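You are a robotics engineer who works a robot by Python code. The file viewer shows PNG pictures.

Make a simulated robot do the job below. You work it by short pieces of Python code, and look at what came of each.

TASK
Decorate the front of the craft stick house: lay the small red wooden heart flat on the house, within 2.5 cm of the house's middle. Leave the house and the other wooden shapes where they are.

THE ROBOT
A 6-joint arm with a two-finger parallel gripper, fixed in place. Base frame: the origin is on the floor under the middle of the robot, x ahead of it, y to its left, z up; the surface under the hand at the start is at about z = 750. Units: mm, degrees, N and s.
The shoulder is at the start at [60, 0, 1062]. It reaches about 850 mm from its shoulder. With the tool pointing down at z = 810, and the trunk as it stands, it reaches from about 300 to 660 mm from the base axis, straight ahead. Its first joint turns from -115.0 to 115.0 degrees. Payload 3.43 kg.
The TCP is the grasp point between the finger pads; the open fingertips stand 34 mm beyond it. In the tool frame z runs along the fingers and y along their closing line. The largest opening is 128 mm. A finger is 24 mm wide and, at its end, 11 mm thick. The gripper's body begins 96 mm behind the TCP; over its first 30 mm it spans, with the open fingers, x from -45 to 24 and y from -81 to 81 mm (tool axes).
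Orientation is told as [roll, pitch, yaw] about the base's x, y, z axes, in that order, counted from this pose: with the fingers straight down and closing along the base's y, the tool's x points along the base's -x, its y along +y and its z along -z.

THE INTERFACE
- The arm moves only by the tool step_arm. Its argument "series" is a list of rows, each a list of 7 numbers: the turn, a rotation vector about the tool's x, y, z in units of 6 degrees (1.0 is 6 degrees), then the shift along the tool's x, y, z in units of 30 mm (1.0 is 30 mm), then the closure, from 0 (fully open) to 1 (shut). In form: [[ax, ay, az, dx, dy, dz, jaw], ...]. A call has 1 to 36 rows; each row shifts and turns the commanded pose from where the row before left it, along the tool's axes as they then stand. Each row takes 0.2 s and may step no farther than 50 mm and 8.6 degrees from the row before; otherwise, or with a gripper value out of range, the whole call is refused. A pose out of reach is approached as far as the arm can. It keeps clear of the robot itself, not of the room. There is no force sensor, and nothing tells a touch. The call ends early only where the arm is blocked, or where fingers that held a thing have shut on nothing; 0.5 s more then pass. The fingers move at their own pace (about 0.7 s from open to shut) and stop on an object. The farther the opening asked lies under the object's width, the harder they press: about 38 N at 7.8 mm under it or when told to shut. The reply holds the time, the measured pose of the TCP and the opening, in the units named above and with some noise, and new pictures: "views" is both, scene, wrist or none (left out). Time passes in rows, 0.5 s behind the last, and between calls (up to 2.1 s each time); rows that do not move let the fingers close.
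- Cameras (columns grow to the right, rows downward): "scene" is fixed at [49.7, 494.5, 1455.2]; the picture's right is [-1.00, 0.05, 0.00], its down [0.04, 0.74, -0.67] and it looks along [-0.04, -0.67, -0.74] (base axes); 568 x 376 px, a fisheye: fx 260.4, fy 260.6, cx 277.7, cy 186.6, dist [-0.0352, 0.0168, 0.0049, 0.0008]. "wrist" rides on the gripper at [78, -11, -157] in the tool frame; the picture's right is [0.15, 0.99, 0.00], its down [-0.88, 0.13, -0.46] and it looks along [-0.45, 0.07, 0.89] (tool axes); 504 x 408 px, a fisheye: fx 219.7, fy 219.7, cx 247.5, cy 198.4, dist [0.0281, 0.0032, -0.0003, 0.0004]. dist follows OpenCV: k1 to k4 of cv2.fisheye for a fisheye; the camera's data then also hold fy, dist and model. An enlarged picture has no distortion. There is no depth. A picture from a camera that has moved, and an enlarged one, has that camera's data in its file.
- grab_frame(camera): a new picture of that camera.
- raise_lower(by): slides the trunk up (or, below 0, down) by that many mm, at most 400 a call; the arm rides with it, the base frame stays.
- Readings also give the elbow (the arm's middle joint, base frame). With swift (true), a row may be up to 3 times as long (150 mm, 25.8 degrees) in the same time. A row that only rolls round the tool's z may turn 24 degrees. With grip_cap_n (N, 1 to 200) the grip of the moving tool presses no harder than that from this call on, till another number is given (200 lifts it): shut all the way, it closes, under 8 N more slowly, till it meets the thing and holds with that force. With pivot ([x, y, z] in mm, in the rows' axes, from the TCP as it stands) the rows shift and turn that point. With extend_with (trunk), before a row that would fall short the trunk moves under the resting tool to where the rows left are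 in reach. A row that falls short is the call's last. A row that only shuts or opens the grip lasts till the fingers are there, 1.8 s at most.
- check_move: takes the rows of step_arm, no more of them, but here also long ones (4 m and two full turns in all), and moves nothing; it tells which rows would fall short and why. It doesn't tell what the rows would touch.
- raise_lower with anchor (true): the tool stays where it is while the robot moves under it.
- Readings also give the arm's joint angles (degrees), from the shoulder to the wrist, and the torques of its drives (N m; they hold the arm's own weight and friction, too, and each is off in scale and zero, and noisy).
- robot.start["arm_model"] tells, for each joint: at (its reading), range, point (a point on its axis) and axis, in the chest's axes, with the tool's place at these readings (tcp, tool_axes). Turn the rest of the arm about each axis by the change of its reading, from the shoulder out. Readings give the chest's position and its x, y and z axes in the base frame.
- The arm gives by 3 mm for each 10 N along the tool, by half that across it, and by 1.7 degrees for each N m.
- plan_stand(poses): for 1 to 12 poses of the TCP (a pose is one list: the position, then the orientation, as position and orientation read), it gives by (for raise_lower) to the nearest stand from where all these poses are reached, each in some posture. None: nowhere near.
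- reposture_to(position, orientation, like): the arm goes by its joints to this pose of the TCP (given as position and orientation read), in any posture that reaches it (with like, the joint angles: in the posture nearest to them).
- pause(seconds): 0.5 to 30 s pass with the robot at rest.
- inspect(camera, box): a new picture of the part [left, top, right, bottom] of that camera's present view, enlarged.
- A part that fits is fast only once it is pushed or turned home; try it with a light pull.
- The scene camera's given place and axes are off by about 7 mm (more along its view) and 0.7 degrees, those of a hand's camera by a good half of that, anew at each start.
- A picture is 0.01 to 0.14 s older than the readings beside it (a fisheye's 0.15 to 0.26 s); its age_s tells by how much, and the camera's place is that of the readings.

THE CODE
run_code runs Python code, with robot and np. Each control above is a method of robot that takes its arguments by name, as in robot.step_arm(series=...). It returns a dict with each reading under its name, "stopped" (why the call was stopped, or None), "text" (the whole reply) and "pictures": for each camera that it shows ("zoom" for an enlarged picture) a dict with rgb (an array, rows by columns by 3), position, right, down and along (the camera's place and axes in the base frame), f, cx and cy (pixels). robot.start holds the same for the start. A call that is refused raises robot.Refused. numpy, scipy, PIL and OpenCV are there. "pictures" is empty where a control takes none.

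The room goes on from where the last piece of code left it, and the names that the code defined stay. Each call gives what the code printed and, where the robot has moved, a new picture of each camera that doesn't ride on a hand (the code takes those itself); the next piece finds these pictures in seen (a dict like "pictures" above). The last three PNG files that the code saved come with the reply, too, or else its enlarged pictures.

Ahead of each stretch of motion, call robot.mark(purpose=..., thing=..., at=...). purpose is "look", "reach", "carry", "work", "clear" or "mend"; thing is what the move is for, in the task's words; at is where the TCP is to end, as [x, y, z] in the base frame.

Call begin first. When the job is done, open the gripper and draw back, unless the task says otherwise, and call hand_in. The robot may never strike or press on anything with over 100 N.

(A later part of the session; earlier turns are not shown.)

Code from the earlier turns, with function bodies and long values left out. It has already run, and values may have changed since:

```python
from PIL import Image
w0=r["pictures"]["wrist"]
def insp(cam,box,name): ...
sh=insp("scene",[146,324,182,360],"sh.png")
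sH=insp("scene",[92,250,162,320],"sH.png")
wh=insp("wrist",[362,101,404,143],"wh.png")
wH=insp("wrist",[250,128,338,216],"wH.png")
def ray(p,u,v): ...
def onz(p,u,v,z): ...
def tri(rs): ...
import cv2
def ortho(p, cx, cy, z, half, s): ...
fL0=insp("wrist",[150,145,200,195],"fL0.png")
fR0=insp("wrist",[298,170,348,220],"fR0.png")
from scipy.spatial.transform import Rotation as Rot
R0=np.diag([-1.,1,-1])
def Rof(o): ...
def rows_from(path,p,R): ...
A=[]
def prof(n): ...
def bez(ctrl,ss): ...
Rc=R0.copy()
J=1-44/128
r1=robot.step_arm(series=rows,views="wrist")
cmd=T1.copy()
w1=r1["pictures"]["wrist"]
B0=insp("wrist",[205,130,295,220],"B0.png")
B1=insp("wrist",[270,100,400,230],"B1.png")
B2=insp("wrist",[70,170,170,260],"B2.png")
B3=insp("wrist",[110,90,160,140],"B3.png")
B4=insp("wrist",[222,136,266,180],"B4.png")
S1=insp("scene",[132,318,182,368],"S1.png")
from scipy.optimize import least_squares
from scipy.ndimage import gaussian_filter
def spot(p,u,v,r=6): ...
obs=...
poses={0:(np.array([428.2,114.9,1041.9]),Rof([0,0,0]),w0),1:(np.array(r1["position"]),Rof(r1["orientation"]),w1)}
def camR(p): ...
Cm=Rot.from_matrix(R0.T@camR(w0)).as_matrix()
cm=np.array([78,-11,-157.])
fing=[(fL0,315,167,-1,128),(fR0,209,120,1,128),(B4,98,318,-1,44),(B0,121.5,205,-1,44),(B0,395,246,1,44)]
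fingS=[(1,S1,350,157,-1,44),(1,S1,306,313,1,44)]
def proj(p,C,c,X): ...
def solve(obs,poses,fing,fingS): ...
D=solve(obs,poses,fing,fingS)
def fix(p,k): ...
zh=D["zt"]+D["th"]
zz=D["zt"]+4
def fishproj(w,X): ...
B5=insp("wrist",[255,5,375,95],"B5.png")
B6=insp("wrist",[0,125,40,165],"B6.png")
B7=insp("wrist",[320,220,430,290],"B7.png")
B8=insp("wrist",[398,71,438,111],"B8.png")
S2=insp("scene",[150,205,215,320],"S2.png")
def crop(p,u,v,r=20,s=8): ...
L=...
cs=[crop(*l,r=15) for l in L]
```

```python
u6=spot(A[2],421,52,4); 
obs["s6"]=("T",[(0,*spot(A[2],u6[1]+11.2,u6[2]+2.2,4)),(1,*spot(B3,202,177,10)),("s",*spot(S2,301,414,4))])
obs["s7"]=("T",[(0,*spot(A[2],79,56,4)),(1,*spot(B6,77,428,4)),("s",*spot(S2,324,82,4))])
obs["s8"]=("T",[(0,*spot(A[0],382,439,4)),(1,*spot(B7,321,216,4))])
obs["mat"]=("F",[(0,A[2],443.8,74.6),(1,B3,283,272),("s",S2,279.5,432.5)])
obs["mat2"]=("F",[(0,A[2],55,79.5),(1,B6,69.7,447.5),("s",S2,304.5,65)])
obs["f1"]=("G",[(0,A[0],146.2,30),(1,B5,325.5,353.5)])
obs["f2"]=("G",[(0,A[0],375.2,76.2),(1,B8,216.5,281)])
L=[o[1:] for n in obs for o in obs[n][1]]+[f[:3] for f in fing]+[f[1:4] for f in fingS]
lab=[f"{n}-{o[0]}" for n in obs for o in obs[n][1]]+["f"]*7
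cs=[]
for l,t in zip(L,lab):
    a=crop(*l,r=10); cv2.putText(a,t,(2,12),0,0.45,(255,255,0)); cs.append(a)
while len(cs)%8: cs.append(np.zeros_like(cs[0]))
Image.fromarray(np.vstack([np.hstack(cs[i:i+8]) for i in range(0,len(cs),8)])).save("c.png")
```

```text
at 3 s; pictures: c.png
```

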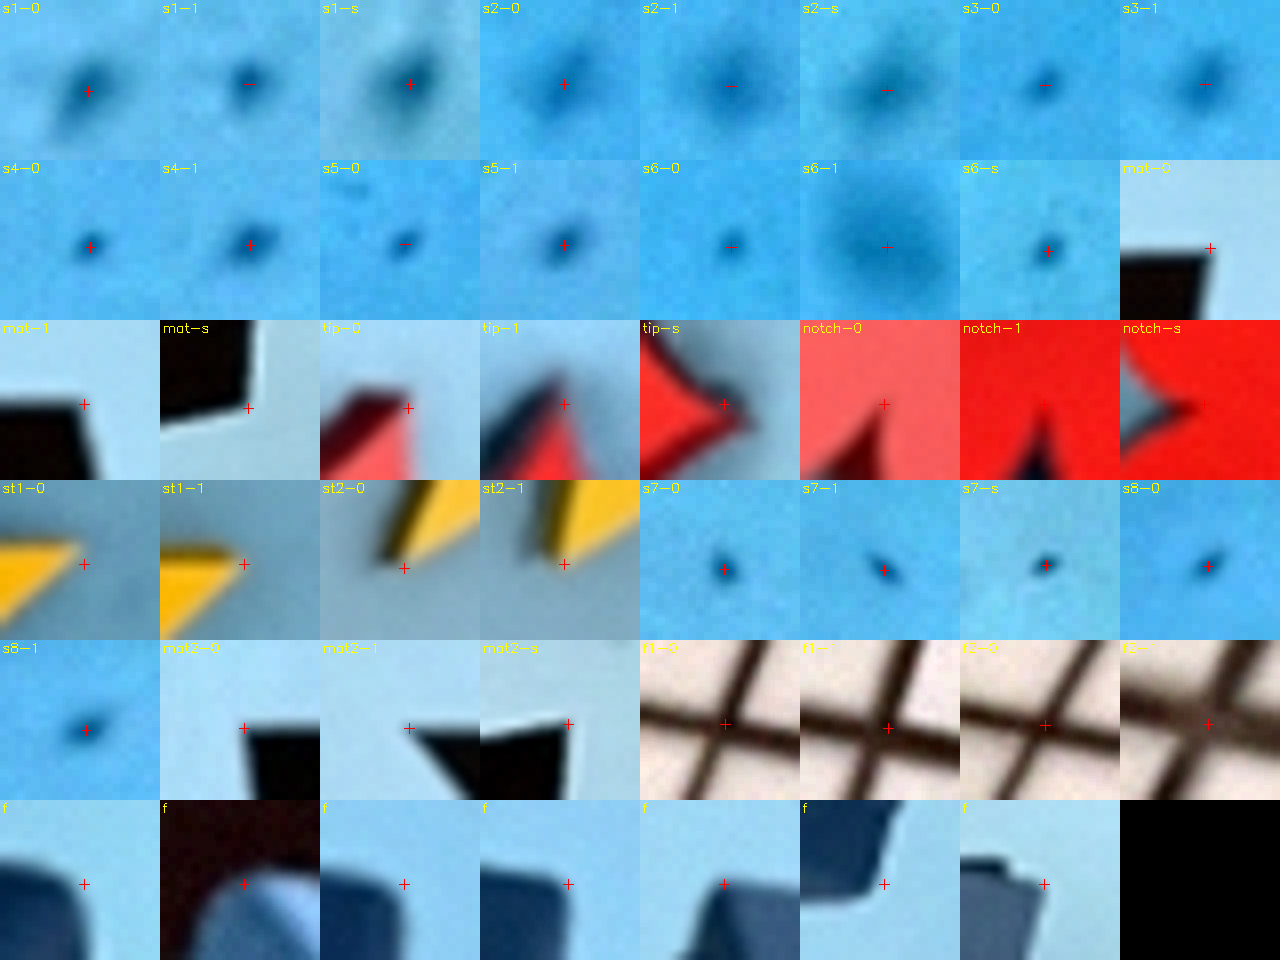

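```python
obs["mat"]=("F",[(0,A[2],443.8,75.0),(1,B3,282.3,271.6),("s",S2,279.5,432.5))])
obs["st1"]=("H",[(0,A[0],280,250.7),(1,B1,243,283.7)])
fing=[(fL0,314.5,165.5,-1,128),(fR0,207.5,118.5,1,128),(B4,98,317.5,-1,44),(B0,121.5,204.7,-1,44),(B0,394,245.5,1,44)]
fingS=[(1,S1,348.7,158.5,-1,44),(1,S1,306,313,1,44)]
# average the two pose measurements (readings, and picture's camera pose)
Cm=Rot.from_matrix([R0.T@camR(w0),Rof(r1["orientation"]).T@camR(w1)]).mean().as_matrix()
def avgpose(P,R,w):
    Rw=Rot.from_matrix(camR(w)).as_matrix()@Cm.T; Pw=w["position"]-Rw@cm
    return ((np.array(P)+Pw)/2,Rot.from_matrix([R,Rw]).mean().as_matrix(),w)
poses={0:avgpose([428.2,114.9,1041.9],R0,w0),1:avgpose(r1["position"],Rof(r1["orientation"]),w1)}
def solve(obs,poses,fing,fingS,sp=0.6,sr=0.12):
    names=list(obs); ks=list(poses)
    def un(x):
        D=dict(Cw=Cm@Rot.from_rotvec(x[0:3],degrees=True).as_matrix(),cw=cm+x[3:6],
          Cs=Rot.from_matrix(camR(sh)).as_matrix()@Rot.from_rotvec(x[6:9],degrees=True).as_matrix(),cs=sh["position"]+x[9:12],zt=x[12],th=x[13],b=x[14])
        i=15;D["pose"]={}
        for k in ks:
            D["pose"][k]=(poses[k][0]+x[i:i+3],Rot.from_rotvec(x[i+3:i+6],degrees=True).as_matrix()@poses[k][1]); i+=6
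        D["X"]={n:x[i+3*j:i+3*j+3] for j,n in enumerate(names)}
        D["cam"]={k:(R@D["Cw"],P+R@D["cw"]) for k,(P,R) in D["pose"].items()}; D["cam"]["s"]=(D["Cs"],D["cs"])
        return D
    def res(x):
        D=un(x); r=[*(x[0:3]/0.4),*(x[3:6]/4),*(x[6:9]/0.7),*(x[9:12]/7),(x[12]-750)/10,(x[13]-3)/1,(x[14]-1)/1]
        for j,k in enumerate(ks): r+=[*(x[15+6*j:18+6*j]/sp),*(x[18+6*j:21+6*j]/sr)]
        for n,(ty,os_) in obs.items():
            X=D["X"][n]
            for k,p,u,v in os_: r+=[*((proj(p,*D["cam"][k],X)-[u+off,v+off])/(0.4 if ty=="T" else 0.7))]
            if ty=="T": r.append((X[2]-D["zt"])/0.05)
            if ty=="G": r.append(X[2]/3)
            if ty=="H": r.append((X[2]-D["zt"]-D["th"])/0.05)
        for p,u,v,s,o in fing: r+=[*((proj(p,D["Cw"],D["cw"],np.array([11.7,s*(o/2+D["b"]),34]))-[u+off,v+off])/1.5)]
        for k,p,u,v,s,o in fingS:
            P,R=D["pose"][k]; r+=[*((proj(p,*D["cam"]["s"],P+R@np.array([11.7,s*(o/2+D["b"]),34]))-[u+off,v+off])/1.5)]
        return np.array(r)
    x0=np.r_[np.zeros(12),750,3,1,np.zeros(6*len(ks)),np.concatenate([onz(*obs[n][1][0][1:],0 if obs[n][0]=="G" else 751) for n in names])]
    s=least_squares(res,x0); cov=np.linalg.inv(s.jac.T@s.jac); sd=np.sqrt(np.diag(cov))
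    print("cost",s.cost,len(s.fun)-len(x0),"max",np.abs(s.fun).max(),np.abs(s.fun).argmax()); print(s.x[:15]); print(sd[:15]); print(s.x[15:15+6*len(ks)]); print("fing",s.fun[-2*(len(fing)+len(fingS)):])
    D=un(s.x)
    print({n:D["X"][n].round(1).tolist() for n in names})
    return D
off=0.5; D=solve(obs,poses,fing,fingS)
off=0; D=solve(obs,poses,fing,fingS)
print(poses[1][0],D["pose"][1][0])
zh=D["zt"]+D["th"]
Image.fromarray(np.hstack([ortho(fix(B4,1),345,405,zh,25,10),ortho(fix(wh,0),345,405,zh,25,10),ortho(fix(sh,"s"),345,405,zh,25,10)])).save("o1.png")
zz=D["zt"]+4
Image.fromarray(np.hstack([ortho(fix(B2,1),505,225,zz,100,2.5),ortho(fix(wH,0),505,225,zz,100,2.5),ortho(fix(sH,"s"),505,225,zz,100,2.5)])).save("o2.png")
```

```text
Traceback (most recent call last):
  File "code13", line 2
    obs["mat"]=("F",[(0,A[2],443.8,75.0),(1,B3,282.3,271.6),("s",S2,279.5,432.5))])
                                                                                ^
SyntaxError: closing parenthesis ')' does not match opening parenthesis '['
at 3 s; pictures: none, as the robot has not moved
```

```python
obs["mat"]=("F",[(0,A[2],443.8,75.0),(1,B3,282.3,271.6),("s",S2,279.5,432.5)])
obs["st1"]=("H",[(0,A[0],280,250.7),(1,B1,243,283.7)])
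fing=[(fL0,314.5,165.5,-1,128),(fR0,207.5,118.5,1,128),(B4,98,317.5,-1,44),(B0,121.5,204.7,-1,44),(B0,394,245.5,1,44)]
fingS=[(1,S1,348.7,158.5,-1,44),(1,S1,306,313,1,44)]
Cm=Rot.from_matrix([R0.T@camR(w0),Rof(r1["orientation"]).T@camR(w1)]).mean().as_matrix()
def avgpose(P,R,w):
    Rw=Rot.from_matrix(camR(w)).as_matrix()@Cm.T; Pw=w["position"]-Rw@cm
    return ((np.array(P)+Pw)/2,Rot.from_matrix([R,Rw]).mean().as_matrix(),w)
poses={0:avgpose([428.2,114.9,1041.9],R0,w0),1:avgpose(r1["position"],Rof(r1["orientation"]),w1)}
def solve(obs,poses,fing,fingS,sp=0.6,sr=0.12):
    names=list(obs); ks=list(poses)
    def un(x):
        D=dict(Cw=Cm@Rot.from_rotvec(x[0:3],degrees=True).as_matrix(),cw=cm+x[3:6],
          Cs=Rot.from_matrix(camR(sh)).as_matrix()@Rot.from_rotvec(x[6:9],degrees=True).as_matrix(),cs=sh["position"]+x[9:12],zt=x[12],th=x[13],b=x[14])
        i=15;D["pose"]={}
        for k in ks:
            D["pose"][k]=(poses[k][0]+x[i:i+3],Rot.from_rotvec(x[i+3:i+6],degrees=True).as_matrix()@poses[k][1]); i+=6
        D["X"]={n:x[i+3*j:i+3*j+3] for j,n in enumerate(names)}
        D["cam"]={k:(R@D["Cw"],P+R@D["cw"]) for k,(P,R) in D["pose"].items()}; D["cam"]["s"]=(D["Cs"],D["cs"])
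        return D
    def res(x):
        D=un(x); r=[*(x[0:3]/0.4),*(x[3:6]/4),*(x[6:9]/0.7),*(x[9:12]/7),(x[12]-750)/10,(x[13]-3)/1,(x[14]-1)/1]
        for j,k in enumerate(ks): r+=[*(x[15+6*j:18+6*j]/sp),*(x[18+6*j:21+6*j]/sr)]
        for n,(ty,os_) in obs.items():
            X=D["X"][n]
            for k,p,u,v in os_: r+=[*((proj(p,*D["cam"][k],X)-[u+off,v+off])/(0.4 if ty=="T" else 0.7))]
            if ty=="T": r.append((X[2]-D["zt"])/0.05)
            if ty=="G": r.append(X[2]/3)
            if ty=="H": r.append((X[2]-D["zt"]-D["th"])/0.05)
        for p,u,v,s,o in fing: r+=[*((proj(p,D["Cw"],D["cw"],np.array([11.7,s*(o/2+D["b"]),34]))-[u+off,v+off])/1.5)]
        for k,p,u,v,s,o in fingS:
            P,R=D["pose"][k]; r+=[*((proj(p,*D["cam"]["s"],P+R@np.array([11.7,s*(o/2+D["b"]),34]))-[u+off,v+off])/1.5)]
        return np.array(r)
    x0=np.r_[np.zeros(12),750,3,1,np.zeros(6*len(ks)),np.concatenate([onz(*obs[n][1][0][1:],0 if obs[n][0]=="G" else 751) for n in names])]
    s=least_squares(res,x0); cov=np.linalg.inv(s.jac.T@s.jac); sd=np.sqrt(np.diag(cov))
    print("cost",s.cost,len(s.fun)-len(x0),"max",np.abs(s.fun).max(),np.abs(s.fun).argmax()); print(s.x[:15]); print(sd[:15]); print(s.x[15:15+6*len(ks)]); print("fing",s.fun[-2*(len(fing)+len(fingS)):])
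    D=un(s.x)
    print({n:D["X"][n].round(1).tolist() for n in names})
    return D
off=0.5; D=solve(obs,poses,fing,fingS)
off=0; D=solve(obs,poses,fing,fingS)
print(poses[1][0],D["pose"][1][0])
zh=D["zt"]+D["th"]
Image.fromarray(np.hstack([ortho(fix(B4,1),345,405,zh,25,10),ortho(fix(wh,0),345,405,zh,25,10),ortho(fix(sh,"s"),345,405,zh,25,10)])).save("o1.png")
zz=D["zt"]+4
Image.fromarray(np.hstack([ortho(fix(B2,1),505,225,zz,100,2.5),ortho(fix(wH,0),505,225,zz,100,2.5),ortho(fix(sH,"s"),505,225,zz,100,2.5)])).save("o2.png")
```

```text
cost 20.44787960317581 59 max 1.9227454562467559 23
[  0.    -0.28  -0.45  -2.    -1.04   4.86   0.51   0.21  -0.32  -8.18
  -5.3   -4.99 745.44   2.85   0.94]
[0.15 0.1  0.08 0.52 0.38 0.62 0.14 0.19 0.18 2.79 1.99 2.21 0.98 0.2
 0.16]
[-0.25 -0.45 -1.01  0.02 -0.08  0.    0.31  0.49  1.15 -0.09  0.07  0.06]
fing [ 0.69 -0.04  0.03  0.43 -0.46  0.1  -0.19 -0.33  0.12 -0.19  0.09 -0.34
  0.47 -0.27]
{'s1': [303.8, 454.4, 745.4], 's2': [376.1, 428.5, 745.4], 's3': [272.0, 519.1, 745.4], 's4': [371.5, 624.5, 745.4], 's5': [376.7, 589.5, 745.4], 's6': [295.6, 256.7, 745.4], 'mat': [307.2, 267.4, 745.3], 'tip': [328.9, 400.7, 748.3], 'notch': [347.0, 400.6, 748.3], 'st1': [332.4, 523.1, 748.3], 'st2': [354.5, 507.2, 748.4], 's7': [336.8, -5.7, 745.4], 's8': [448.9, 692.0, 745.4], 'mat2': [355.0, -22.5, 745.6], 'f1': [28.7, 824.2, -1.9], 'f2': [31.0, 1224.0, -0.3]}
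cost 20.58411292395961 59 max 2.050171240073597 23
[  0.04  -0.27  -0.44  -2.17  -0.99   4.82   0.5    0.25  -0.26  -8.43
  -4.96  -5.17 745.36   2.85   0.93]
[0.15 0.1  0.08 0.52 0.38 0.62 0.14 0.19 0.18 2.78 1.99 2.21 0.98 0.2
 0.16]
[-0.19 -0.51 -1.09  0.04 -0.08 -0.    0.26  0.54  1.23 -0.1   0.08  0.06]
fing [ 0.6  -0.07 -0.03  0.31 -0.48  0.05 -0.08 -0.24  0.17 -0.13 -0.1  -0.23
  0.37 -0.2 ]
{'s1': [303.7, 454.5, 745.4], 's2': [376.0, 428.5, 745.4], 's3': [271.8, 519.1, 745.4], 's4': [371.3, 624.4, 745.4], 's5': [376.6, 589.4, 745.4], 's6': [295.5, 256.7, 745.4], 'mat': [307.2, 267.3, 745.1], 'tip': [328.9, 400.8, 748.2], 'notch': [346.9, 400.7, 748.2], 'st1': [332.3, 523.0, 748.2], 'st2': [354.3, 507.2, 748.2], 's7': [336.4, -5.9, 745.4], 's8': [448.7, 691.7, 745.4], 'mat2': [354.6, -22.7, 745.6], 'f1': [27.7, 823.7, -1.8], 'f2': [30.1, 1223.9, -0.3]}
[347.31 407.11 833.39] [347.56 407.66 834.62]
at 3 s; pictures: o1.png, o2.png
```

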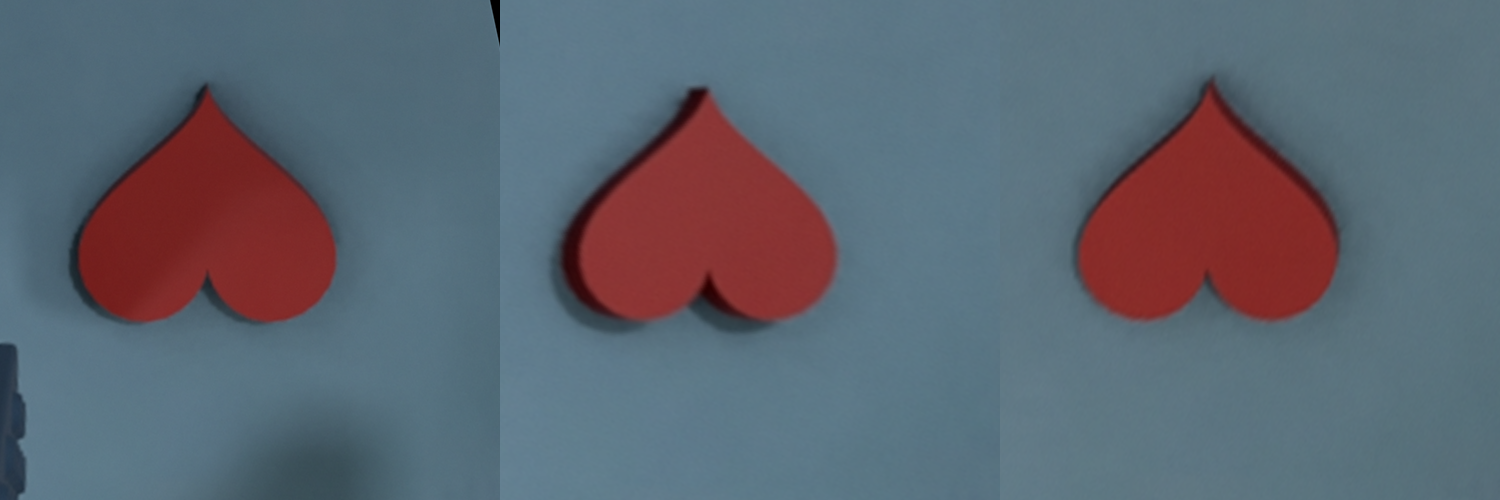

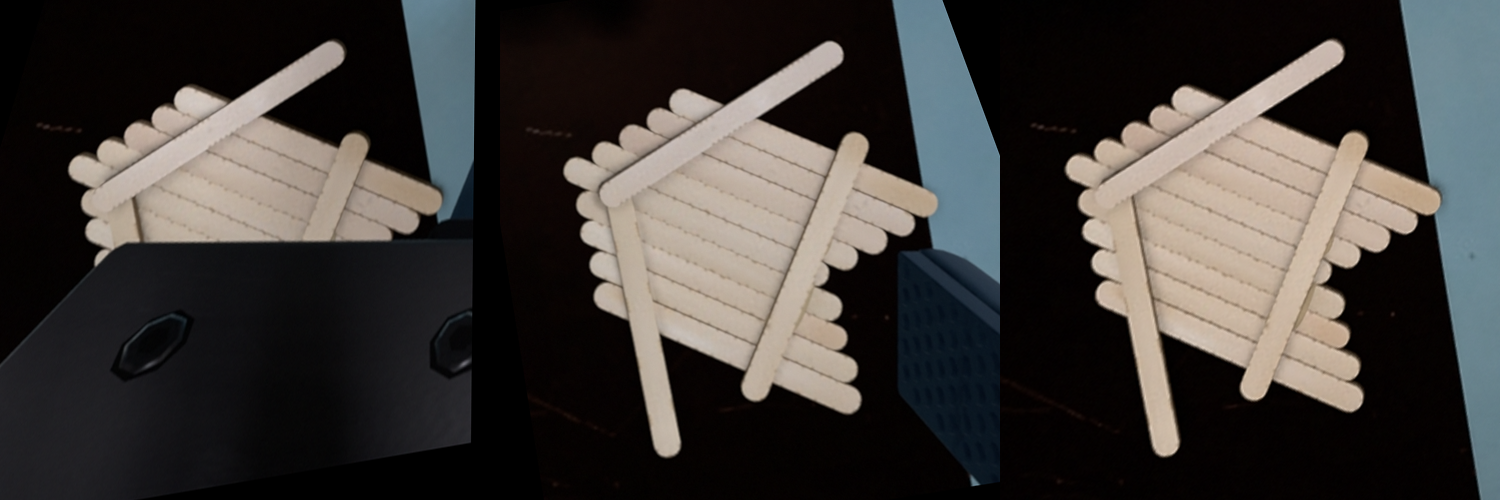

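```python
T2=np.array([344.5,400.2,781.5])
ss=prof(5); pts=bez([cmd,[344.5,400.2,812],T2],ss)
rows=rows_from([(q,R0,J) for q in pts],cmd,Rc)
robot.mark(purpose="reach",thing="small red wooden heart",at=[345,400.7,780])
r2=robot.step_arm(series=rows,views="wrist"); cmd=T2.copy()
print(r2["text"]); w2=r2["pictures"]["wrist"]
C0=insp("wrist",[210,140,290,220],"C0.png")
C1=insp("wrist",[280,110,420,250],"C1.png")
S3=insp("scene",[142,320,186,364],"S3.png")
```

```text
t: 4.1
position: [343.4, 399.4, 784.6]
orientation: [0.1, -0.3, 0.1]
opening: 44.1
joint angles: [-54.7, 50.6, 0.0, 84.5, -0.1, 44.8, 54.5]
joint torques: [-0.59, -12.36, -0.18, -3.37, -0.16, -0.41, 0.06]
elbow: [205.8, 205.9, 1222.0]
joints allow a turn about the tool's z of: [110.0, -220.0]
trunk travel left (down, up): [-742.0, 248.0]
chest position: [-0.8, -0.4, 1063.2]
chest axes: [[1.0, 0.0, 0.0006], [0.0, 1.0, 0.0007], [-0.0006, -0.0007, 1.0]]
C0.png {'position': array([266.4, 387.6, 940.1]), 'right': array([-0.15,  0.99,  0.  ]), 'down': array([0.88, 0.13, 0.46]), 'along': array([ 0.45,  0.07, -0.89]), 'f': 1338.9, 'cx': 235.8, 'cy': 369.1, 'age_s': 0.219} (504, 504, 3)
C1.png {'position': array([266.4, 387.6, 940.1]), 'right': array([-0.15,  0.99,  0.  ]), 'down': array([0.88, 0.13, 0.46]), 'along': array([ 0.45,  0.07, -0.89]), 'f': 566.5, 'cx': -84.8, 'cy': 318.5, 'age_s': 0.219} (504, 504, 3)
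S3.png {'position': array([  49.7,  494.5, 1455.2]), 'right': array([-1.  ,  0.05,  0.  ]), 'down': array([ 0.04,  0.74, -0.67]), 'along': array([-0.04, -0.67, -0.74]), 'f': 1654.9, 'cx': 1220.8, 'cy': -990.3, 'age_s': 0.192} (568, 568, 3)
at 4 s; pictures: scene, C0.png, C1.png, S3.png
```

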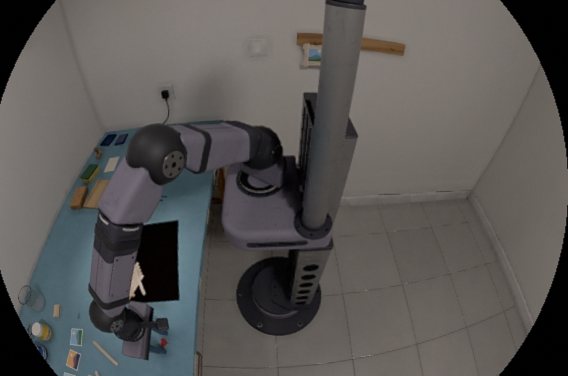

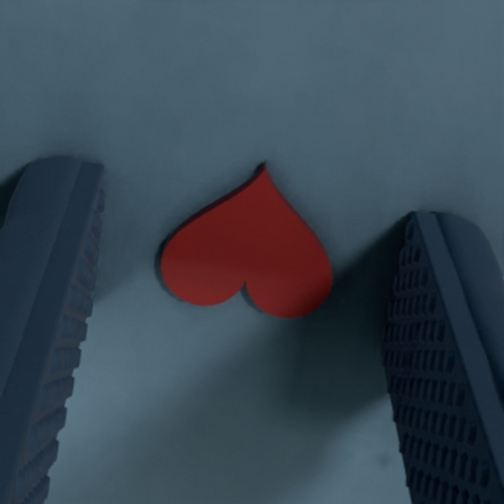

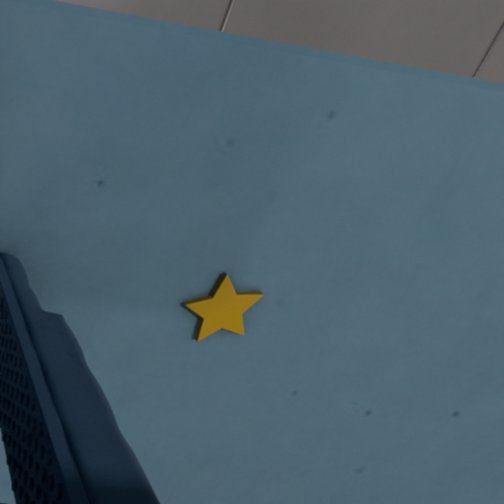

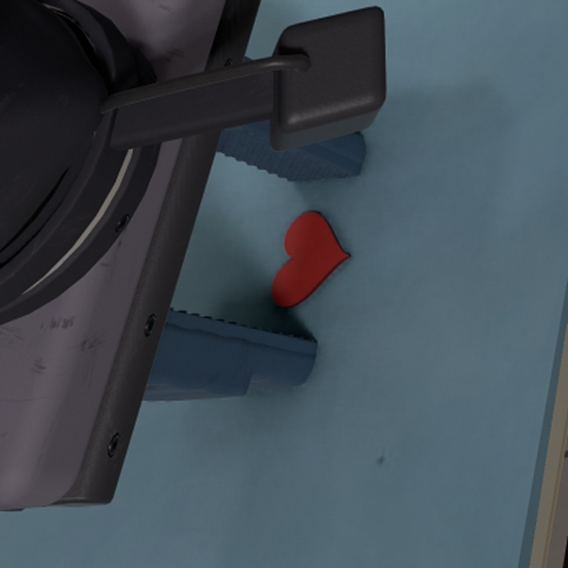

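```python
poses[2]=avgpose(r2["position"],Rof(r2["orientation"]),w2)
obs["s1"][1].append((2,*spot(C1,100,183,4)))
obs["s2"][1].append((2,*spot(C0,383,460,8)))
obs["s3"][1].append((2,*spot(C1,331,115)))
obs["s4"][1].append((2,*spot(C1,455,414,4)))
obs["s5"][1].append((2,*spot(C1,367,413,4)))
obs["tip"][1].append((2,C0,265.5,164))
obs["notch"][1].append((2,C0,245,279))
obs["st1"][1].append((2,C1,263.5,294))
obs["st2"][1].append((2,C1,197.5,340))
L=[o[1:] for n in obs for o in obs[n][1] if o[0]==2]+[(C0,104,165),(C0,413,211),(S3,360,175),(S3,317,341)]
cs=[crop(*l,r=10) for l in L]
while len(cs)%7: cs.append(np.zeros_like(cs[0]))
Image.fromarray(np.vstack([np.hstack(cs[i:i+7]) for i in range(0,len(cs),7)])).save("c.png")
D=solve(obs,poses,fing,fingS)
for k in poses: print(k,poses[k][0],D["pose"][k][0],Rot.from_matrix(D["pose"][k][1]@R0.T).as_euler("xyz",degrees=True))
for s in(-1,1): print(proj(C0,D["Cw"],D["cw"],np.array([11.7,s*(22+D["b"]),34])), proj(S3,*D["cam"]["s"],D["pose"][2][0]+D["pose"][2][1]@np.array([11.7,s*(22+D["b"]),34])))
C2=insp("wrist",[200,150,245,195],"C2.png")
C3=insp("wrist",[258,160,303,205],"C3.png")
```

```text
cost 36.47613179324271 77 max 3.9736442078520438 23
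[  0.17  -0.27  -0.44  -2.67  -0.9    4.83   0.57   0.24  -0.14  -8.22
  -5.02  -7.16 747.46   2.68   0.88]
[0.13 0.09 0.08 0.47 0.35 0.61 0.13 0.18 0.18 2.74 1.91 2.1  0.84 0.19
 0.16]
[-0.26 -0.26 -0.84  0.04 -0.11 -0.02  0.29 -0.39  2.38 -0.09  0.08  0.02
  0.03  0.69 -1.42 -0.02  0.04  0.07]
fing [ 0.46 -0.13 -0.04  0.27 -0.41  0.02 -0.04 -0.26 -0.   -0.18 -0.32 -0.14
  0.08  0.07]
{'s1': [303.6, 453.4, 747.4], 's2': [375.6, 427.3, 747.5], 's3': [271.8, 517.8, 747.5], 's4': [370.9, 622.3, 747.5], 's5': [376.1, 587.5, 747.5], 's6': [295.3, 256.4, 747.5], 'mat': [306.9, 266.9, 747.1], 'tip': [328.5, 399.9, 750.1], 'notch': [346.6, 399.8, 750.1], 'st1': [332.2, 521.7, 750.1], 'st2': [354.0, 505.9, 750.0], 's7': [335.9, -5.2, 747.5], 's8': [447.9, 689.1, 747.5], 'mat2': [354.0, -22.0, 747.5], 'f1': [26.0, 823.8, -1.3], 'f2': [28.6, 1224.4, -0.1]}
0 [ 428.4   113.86 1041.87] [ 428.13  113.6  1041.02] [ 0.03 -0.12 -0.07]
1 [347.31 407.11 833.39] [347.6  406.72 835.77] [-0.08 -0.21  0.16]
2 [344.1  399.14 783.96] [344.13 399.83 782.54] [ 0.05 -0.19  0.18]
[103.69 163.89] [358.61 174.74]
[413.41 210.38] [317.4  342.75]
C2.png {'position': array([266.4, 387.6, 940.1]), 'right': array([-0.15,  0.99,  0.  ]), 'down': array([0.88, 0.13, 0.46]), 'along': array([ 0.45,  0.07, -0.89]), 'f': 1880.1, 'cx': 471.7, 'cy': 479.7, 'age_s': 0.219} (504, 504, 3)
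C3.png {'position': array([266.4, 387.6, 940.1]), 'right': array([-0.15,  0.99,  0.  ]), 'down': array([0.88, 0.13, 0.46]), 'along': array([ 0.45,  0.07, -0.89]), 'f': 1880.1, 'cx': -37.7, 'cy': 392.3, 'age_s': 0.219} (504, 504, 3)
at 4 s; pictures: c.png, C2.png, C3.png
```

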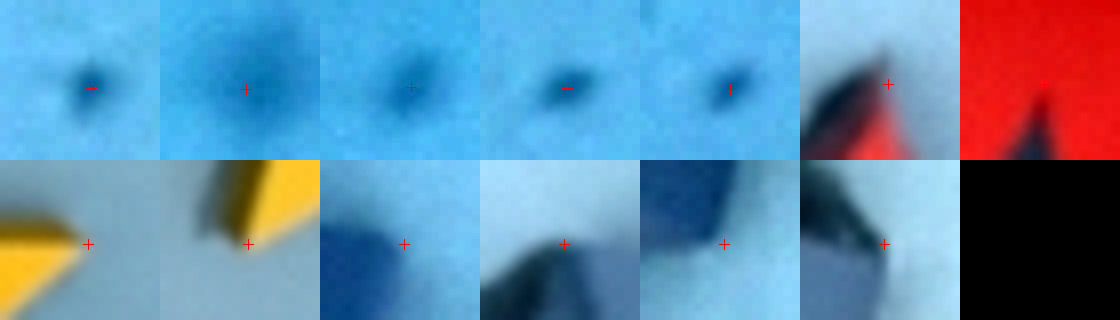

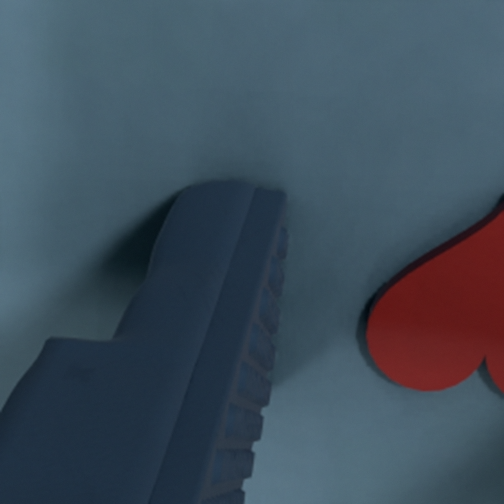

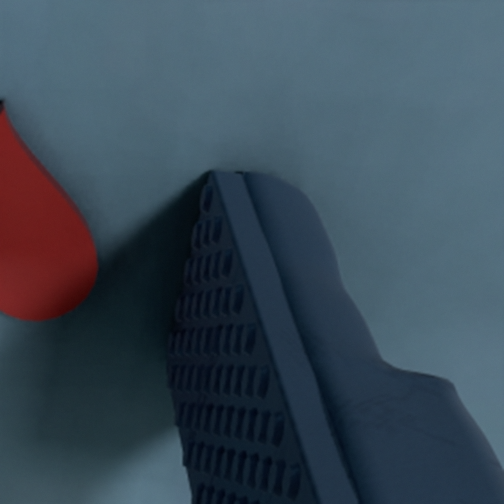

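```python
T3=cmd+[0,0,2.7]
rows=rows_from([(T3,R0,J),(T3,R0,1.0)],cmd,Rc)
robot.mark(purpose="reach",thing="small red wooden heart",at=[344.5,400.2,784.2])
r3=robot.step_arm(series=rows,views="wrist",grip_cap_n=12); cmd=T3.copy()
print(r3["text"]); w3=r3["pictures"]["wrist"]
E0=insp("wrist",[220,150,280,210],"E0.png")
E1=insp("wrist",[280,110,420,250],"E1.png")
S4=insp("scene",[142,320,186,364],"S4.png")
```

```text
t: 5.8
position: [343.4, 399.3, 784.5]
orientation: [0.1, 0.1, 0.2]
opening: 24.6
joint angles: [-54.6, 50.5, 0.0, 84.5, 0.0, 45.0, 54.4]
joint torques: [-0.5, -15.99, -0.2, -4.28, -0.05, -0.04, 0.0]
elbow: [205.8, 205.9, 1222.0]
joints allow a turn about the tool's z of: [110.0, -220.0]
trunk travel left (down, up): [-742.0, 248.0]
chest position: [-0.5, -0.0, 1062.7]
chest axes: [[1.0, 0.0, 0.0], [0.0, 1.0, 0.0], [0.0, 0.0, 1.0]]
E0.png {'position': array([267.1, 387.2, 941.4]), 'right': array([-0.15,  0.99, -0.  ]), 'down': array([0.88, 0.14, 0.46]), 'along': array([ 0.45,  0.07, -0.89]), 'f': 1807.1, 'cx': 230.7, 'cy': 407.5, 'age_s': 0.22} (504, 504, 3)
E1.png {'position': array([267.1, 387.2, 941.4]), 'right': array([-0.15,  0.99, -0.  ]), 'down': array([0.88, 0.14, 0.46]), 'along': array([ 0.45,  0.07, -0.89]), 'f': 566.5, 'cx': -84.8, 'cy': 318.5, 'age_s': 0.22} (504, 504, 3)
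S4.png {'position': array([  49.7,  494.5, 1455.2]), 'right': array([-1.  ,  0.05,  0.  ]), 'down': array([ 0.04,  0.74, -0.67]), 'along': array([-0.04, -0.67, -0.74]), 'f': 1654.9, 'cx': 1220.8, 'cy': -990.3, 'age_s': 0.192} (568, 568, 3)
at 6 s; pictures: scene, E0.png, E1.png, S4.png
```

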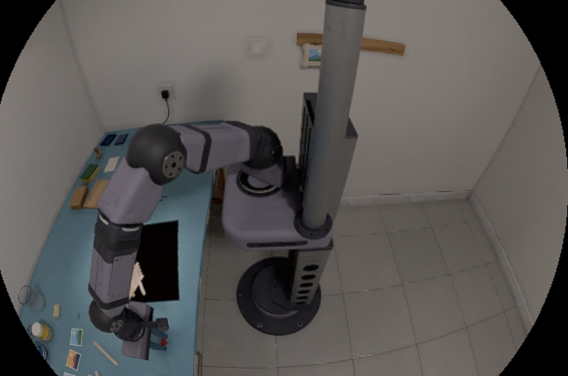

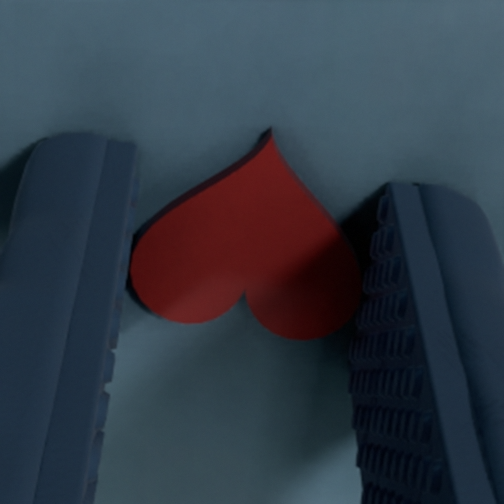

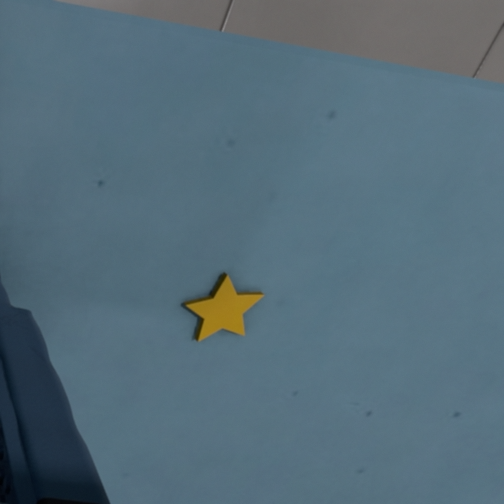

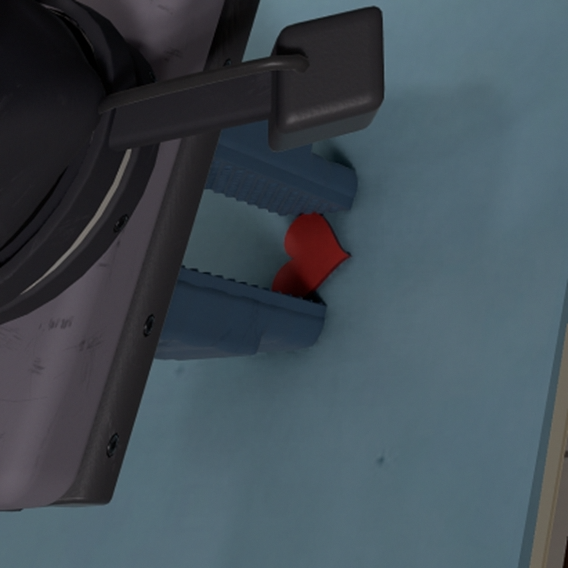

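```python
# the hover picture was taken while the arm was still settling: let the fit move that pose
import copy
for it in range(6):
    poses[1]=(D["pose"][1][0],poses[1][1],w1)
    import io,contextlib
    with contextlib.redirect_stdout(io.StringIO()): D=solve(obs,poses,fing,fingS,sp=0.9)
D=solve(obs,poses,fing,fingS,sp=0.9)
for k in poses: print(k,D["pose"][k][0])
def hp(a):
    g=a.astype(float).mean(2); g=gaussian_filter(g,1.5)-gaussian_filter(g,8); g=g[6:-6,6:-6]; return (g-g.mean())/g.std()
V=[fix(B2,1),fix(wH,0),fix(sH,"s")]
def sweep(x,y,half,pairs):
    zs=np.arange(-3,10,0.2);out=[]
    for i,j in pairs:
        sc=[(hp(ortho(V[i],x,y,D["zt"]+z,half,4))*hp(ortho(V[j],x,y,D["zt"]+z,half,4))).mean() for z in zs]
        out.append((i,j,round(zs[np.argmax(sc)],1),round(max(sc),2)))
    return out
for n,x,y,h in [("scratch",458,145,10),("apex ends",466,165,11),("feet ends",494,288,12),("body",483,230,10),("brace end",462,266,8),("roof end",428,256,9)]:
    print(n,[(a,b,float(c),float(d)) for a,b,c,d in sweep(x,y,h,[(0,1),(1,2)])])
zz=D["zt"]+2.3
im=np.hstack([ortho(V[1],505,225,zz,100,3),ortho(V[2],505,225,zz,100,3)]); Image.fromarray(im).save("o2.png")
```

```text
cost 20.68487984202986 77 max 2.144183677174364 86
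[  0.18  -0.17  -0.39  -2.8   -1.27   4.93   0.46   0.27  -0.2   -6.98
  -6.89  -5.53 749.69   2.66   0.86]
[0.14 0.1  0.08 0.49 0.36 0.61 0.14 0.18 0.19 2.8  1.99 2.36 1.03 0.19
 0.16]
[-0.26 -0.35 -0.27  0.06 -0.12 -0.06  0.   -0.01  0.01 -0.11  0.08  0.
  0.38  0.48  0.38  0.02  0.05  0.08]
fing [ 0.23  0.03 -0.07  0.04 -0.28  0.1   0.05 -0.21  0.02 -0.23 -0.33 -0.13
  0.08  0.18]
{'s1': [303.9, 453.0, 749.7], 's2': [375.8, 427.0, 749.7], 's3': [272.1, 517.5, 749.7], 's4': [371.2, 622.1, 749.7], 's5': [376.4, 587.2, 749.7], 's6': [295.5, 256.3, 749.7], 'mat': [307.0, 266.9, 749.4], 'tip': [328.7, 399.6, 752.4], 'notch': [346.7, 399.5, 752.4], 'st1': [332.4, 521.3, 752.4], 'st2': [354.2, 505.6, 752.2], 's7': [335.9, -4.2, 749.7], 's8': [448.2, 688.9, 749.7], 'mat2': [353.9, -21.0, 749.7], 'f1': [25.6, 826.1, -0.6], 'f2': [27.9, 1228.1, 0.3]}
0 [ 428.13  113.5  1041.6 ]
1 [347.83 406.39 837.92]
2 [344.48 399.62 784.34]
scratch [(0, 1, 0.0, 0.97), (1, 2, 0.0, 0.96)]
apex ends [(0, 1, 1.8, 0.96), (1, 2, 2.0, 0.96)]
feet ends [(0, 1, 1.8, 0.8), (1, 2, 2.0, 0.88)]
body [(0, 1, 2.0, 0.97), (1, 2, 2.0, 0.99)]
brace end [(0, 1, 3.6, 0.94), (1, 2, 3.8, 0.96)]
roof end [(0, 1, 3.2, 0.98), (1, 2, 3.2, 0.98)]
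at 6 s; pictures: o2.png
```

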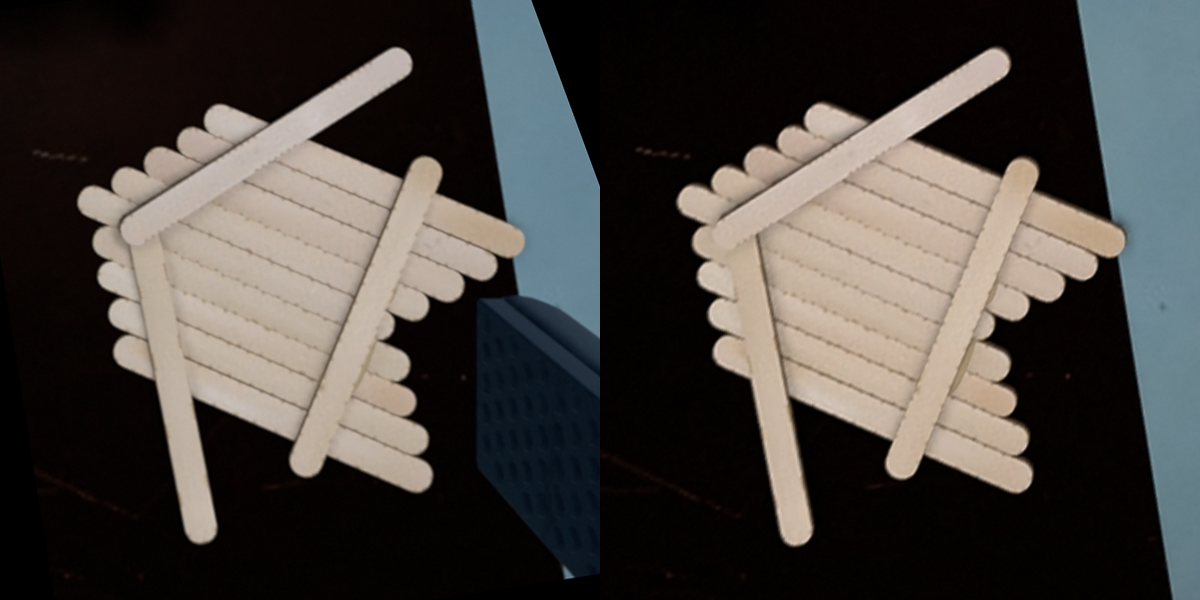

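```python
T4=np.array([498.5,217.0,797.0]); YAW=-112
n=18; ss=prof(n); pts=bez([cmd,cmd+[0,0,70],T4+[0,0,55],T4],ss)
ys=np.r_[0,prof(n-1)]*YAW
rows=rows_from([(q,Rof([0,0,y]),1.0) for q,y in zip(pts,ys)],cmd,Rc)
print(np.round([np.linalg.norm(r_[:3])*6 for r_ in rows],1),pts[:3],pts[:,2].max())
ck=robot.check_move(series=rows)["text"]; print(ck)
assert "every row" in ck
robot.mark(purpose="carry",thing="small red wooden heart",at=[498.5,217.0,786.5])
r4=robot.step_arm(series=rows,views="wrist"); cmd=T4.copy(); Rc=Rof([0,0,YAW])
print(r4["text"]); w4=r4["pictures"]["wrist"]
F0=insp("wrist",[220,150,280,210],"F0.png")
F1=insp("wrist",[140,70,360,290],"F1.png")
```

```text
[0.  1.8 4.7 7.6 7.6 7.6 7.6 7.6 7.6 7.6 7.6 7.6 7.6 7.6 7.6 7.6 4.7 1.8] [[344.68 399.99 788.25]
 [346.88 397.37 798.48]
 [354.37 388.45 811.52]] 837.4943613125521
every row is in reach
t: 9.7
position: [496.8, 216.6, 796.5]
orientation: [0.2, 0.2, -111.9]
opening: 24.5
joint angles: [-26.4, 48.4, 0.0, 85.8, 0.0, 45.5, 138.2]
joint torques: [-0.78, -16.26, -0.17, -4.31, -0.13, -0.17, 0.06]
elbow: [280.2, 106.9, 1233.8]
joints allow a turn about the tool's z of: [30.0, -310.0]
trunk travel left (down, up): [-742.0, 248.0]
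chest position: [-0.6, -0.0, 1062.7]
chest axes: [[1.0, 0.0, 0.0001], [0.0, 1.0, 0.0], [-0.0001, 0.0, 1.0]]
F0.png {'position': array([515.9, 293. , 953.2]), 'right': array([ 0.97, -0.23,  0.  ]), 'down': array([-0.21, -0.87,  0.45]), 'along': array([-0.1 , -0.44, -0.89]), 'f': 1807.1, 'cx': 230.7, 'cy': 407.5, 'age_s': 0.22} (504, 504, 3)
F1.png {'position': array([515.9, 293. , 953.2]), 'right': array([ 0.97, -0.23,  0.  ]), 'down': array([-0.21, -0.87,  0.45]), 'along': array([-0.1 , -0.44, -0.89]), 'f': 410.2, 'cx': 245.1, 'cy': 300.6, 'age_s': 0.22} (504, 504, 3)
at 10 s; pictures: scene, F0.png, F1.png
```

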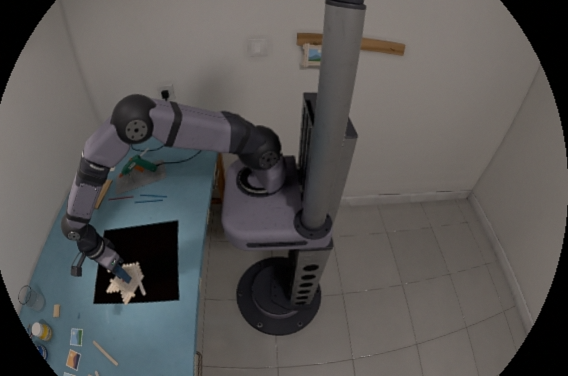

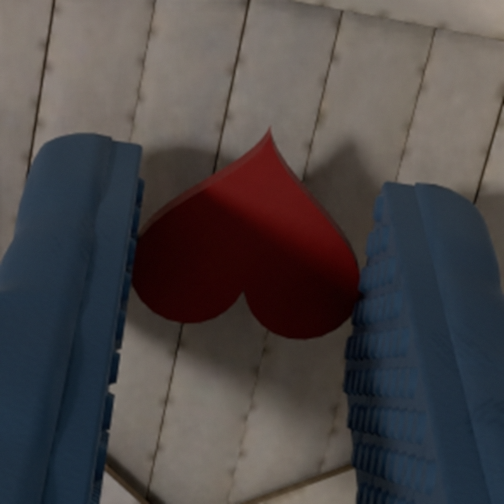

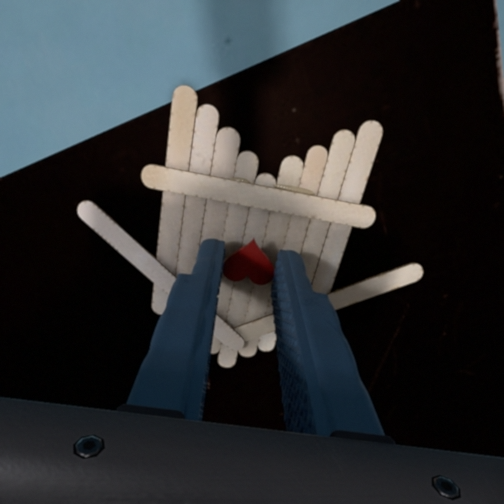

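```python
T5=np.array([498.5,217.0,786.6])
rows=rows_from([(cmd+(T5-cmd)*s,Rc,1.0) for s in (0.45,0.85,1.0)],cmd,Rc)
robot.mark(purpose="carry",thing="small red wooden heart",at=T5.tolist())
r5=robot.step_arm(series=rows,views="wrist"); cmd=T5.copy()
print(r5["text"])
G0=insp("wrist",[220,150,280,210],"G0.png")
G1=insp("scene",[100,256,156,312],"G1.png")
```

```text
t: 10.6
position: [496.3, 218.0, 787.1]
orientation: [0.2, 0.2, -111.7]
opening: 24.5
joint angles: [-26.4, 49.6, 0.0, 85.7, 0.0, 44.3, 138.1]
joint torques: [-0.53, -15.35, -0.16, -4.1, -0.04, -0.23, 0.01]
elbow: [283.2, 110.5, 1230.3]
joints allow a turn about the tool's z of: [30.0, -310.0]
trunk travel left (down, up): [-742.0, 248.0]
chest position: [-0.5, -0.0, 1062.7]
chest axes: [[1.0, 0.0, 0.0], [0.0, 1.0, 0.0], [0.0, 0.0, 1.0]]
G0.png {'position': array([515.8, 293.1, 944.5]), 'right': array([ 0.97, -0.23,  0.01]), 'down': array([-0.21, -0.87,  0.45]), 'along': array([-0.1 , -0.44, -0.89]), 'f': 1807.1, 'cx': 230.7, 'cy': 407.5, 'age_s': 0.22} (504, 504, 3)
G1.png {'position': array([  49.7,  494.5, 1455.2]), 'right': array([-1.  ,  0.05,  0.  ]), 'down': array([ 0.04,  0.74, -0.67]), 'along': array([-0.04, -0.67, -0.74]), 'f': 1415.2, 'cx': 1309.5, 'cy': -389.1, 'age_s': 0.193} (568, 568, 3)
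at 11 s; pictures: scene, G0.png, G1.png
```

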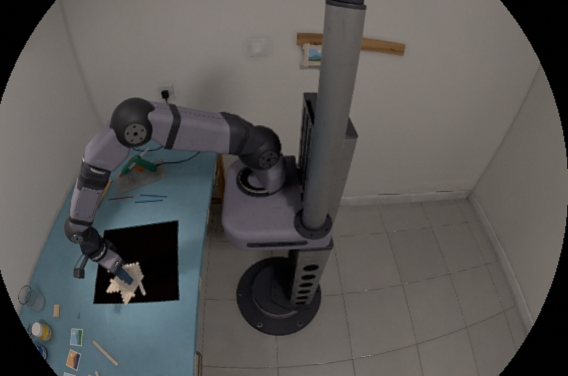

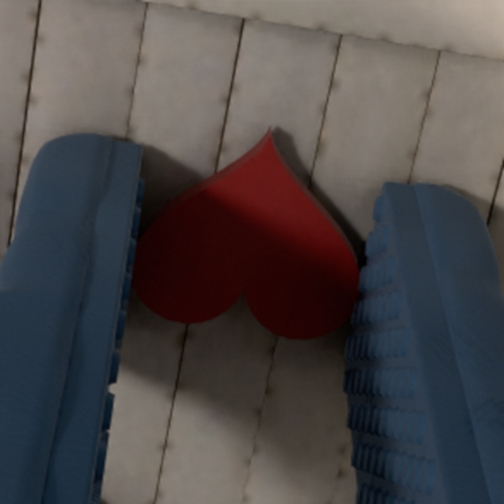

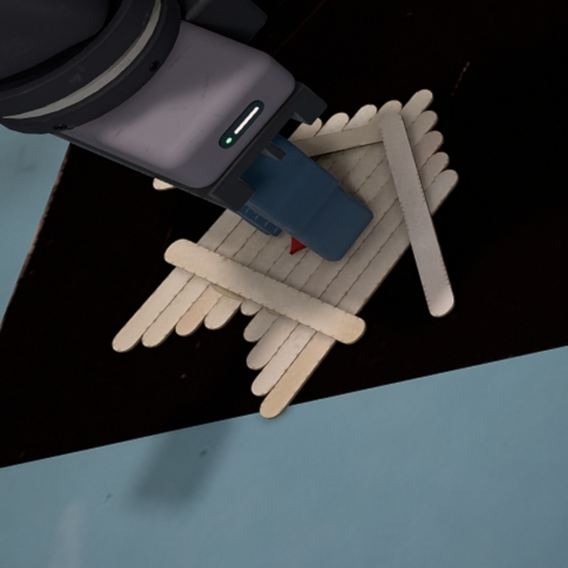

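```python
J2=1-34/128
T6=cmd+[0,0,130]
path=[(cmd,Rc,J2)]
for i,s in enumerate(prof(7)):
    path.append((cmd+(T6-cmd)*s,Rc,J2*[1,1,0.75,0.5,0.25,0,0][i]))
robot.mark(purpose="clear",thing="small red wooden heart",at=T6.tolist())
r6=robot.step_arm(series=rows_from(path,cmd,Rc),views="wrist"); cmd=T6.copy()
print(r6["text"])
H1=insp("scene",[92,250,162,320],"H1.png")
H0=insp("wrist",[195,80,315,200],"H0.png")
zz=D["zt"]+2.3
a=ortho(fix(sH,"s"),505,225,zz,100,3); b=ortho(fix(H1,"s"),505,225,zz,100,3)
Image.fromarray(np.hstack([a,b])).save("o2.png")
o=ortho(fix(H1,"s"),505,225,D["zt"]+5,100,3).astype(float)
m=(o[...,0]>70)&(o[...,0]>1.9*o[...,1]); vv,uu=np.nonzero(m)
hx,hy=405+(vv.mean()+.5)/3,125+(uu.mean()+.5)/3; print(hx,hy,m.sum()/9,np.hypot(hx-498.6,hy-217.7))
```

```text
t: 12.9
position: [496.9, 217.0, 915.6]
orientation: [0.2, 0.1, -112.0]
opening: 128.0
joint angles: [-26.4, 36.3, 0.0, 82.2, 0.0, 61.3, 138.5]
joint torques: [-0.76, -14.21, -0.14, -5.61, -0.04, -0.03, 0.05]
elbow: [240.7, 89.6, 1280.7]
joints allow a turn about the tool's z of: [30.0, -310.0]
trunk travel left (down, up): [-742.0, 248.0]
chest position: [-0.6, -0.1, 1062.7]
chest axes: [[1.0, 0.0, 0.0001], [0.0, 1.0, 0.0001], [-0.0001, -0.0001, 1.0]]
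H1.png {'position': array([  49.7,  494.5, 1455.2]), 'right': array([-1.  ,  0.05,  0.  ]), 'down': array([ 0.04,  0.74, -0.67]), 'along': array([-0.04, -0.67, -0.74]), 'f': 1107.1, 'cx': 1112.0, 'cy': -264.2, 'age_s': 0.209} (568, 568, 3)
H0.png {'position': array([ 516.1,  293. , 1073. ]), 'right': array([ 0.97, -0.24,  0.  ]), 'down': array([-0.21, -0.87,  0.45]), 'along': array([-0.1 , -0.44, -0.89]), 'f': 813.7, 'cx': 218.9, 'cy': 497.8, 'age_s': 0.237} (504, 504, 3)
498.49561927518914 218.04559936280367 372.0 0.361018358650022
at 13 s; pictures: scene, H1.png, H0.png, o2.png
```

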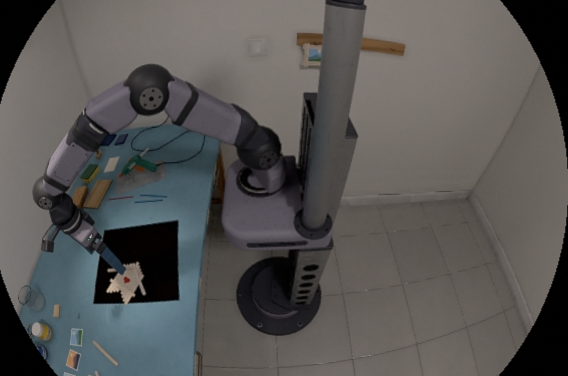

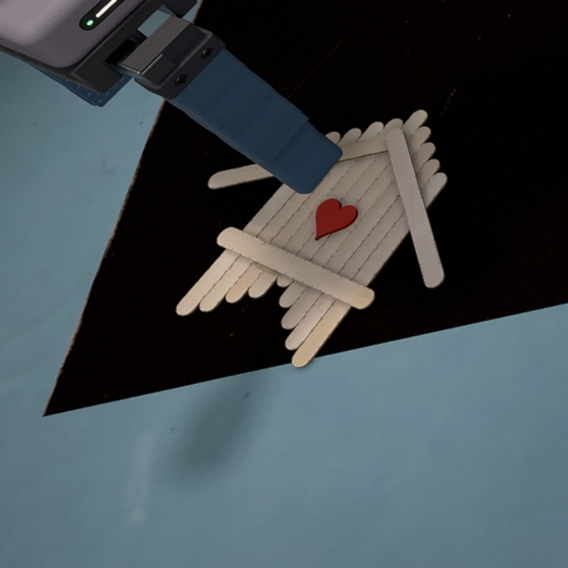

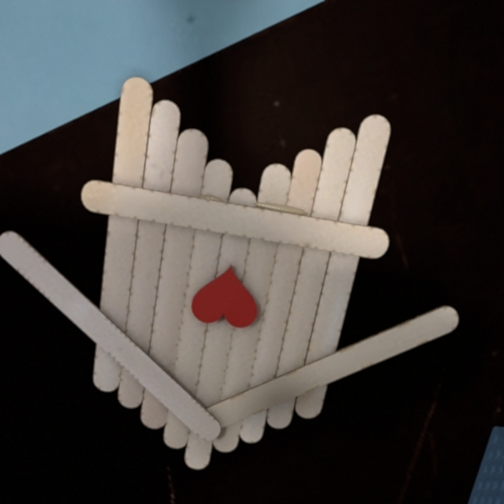

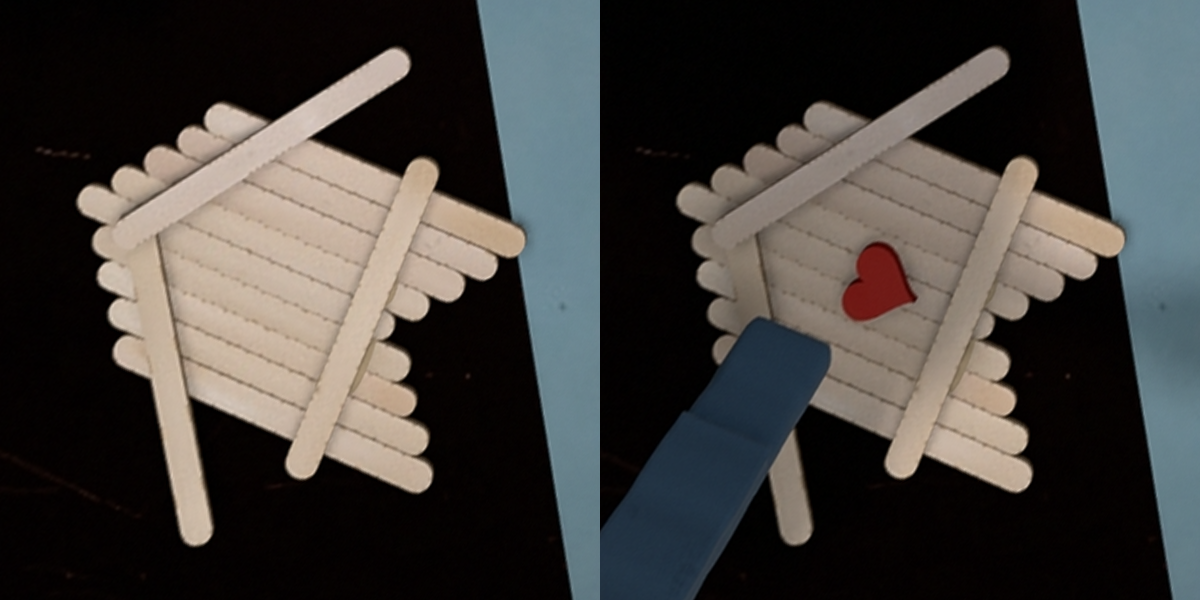

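Request:
hand_in()

```text
Handed in.
```

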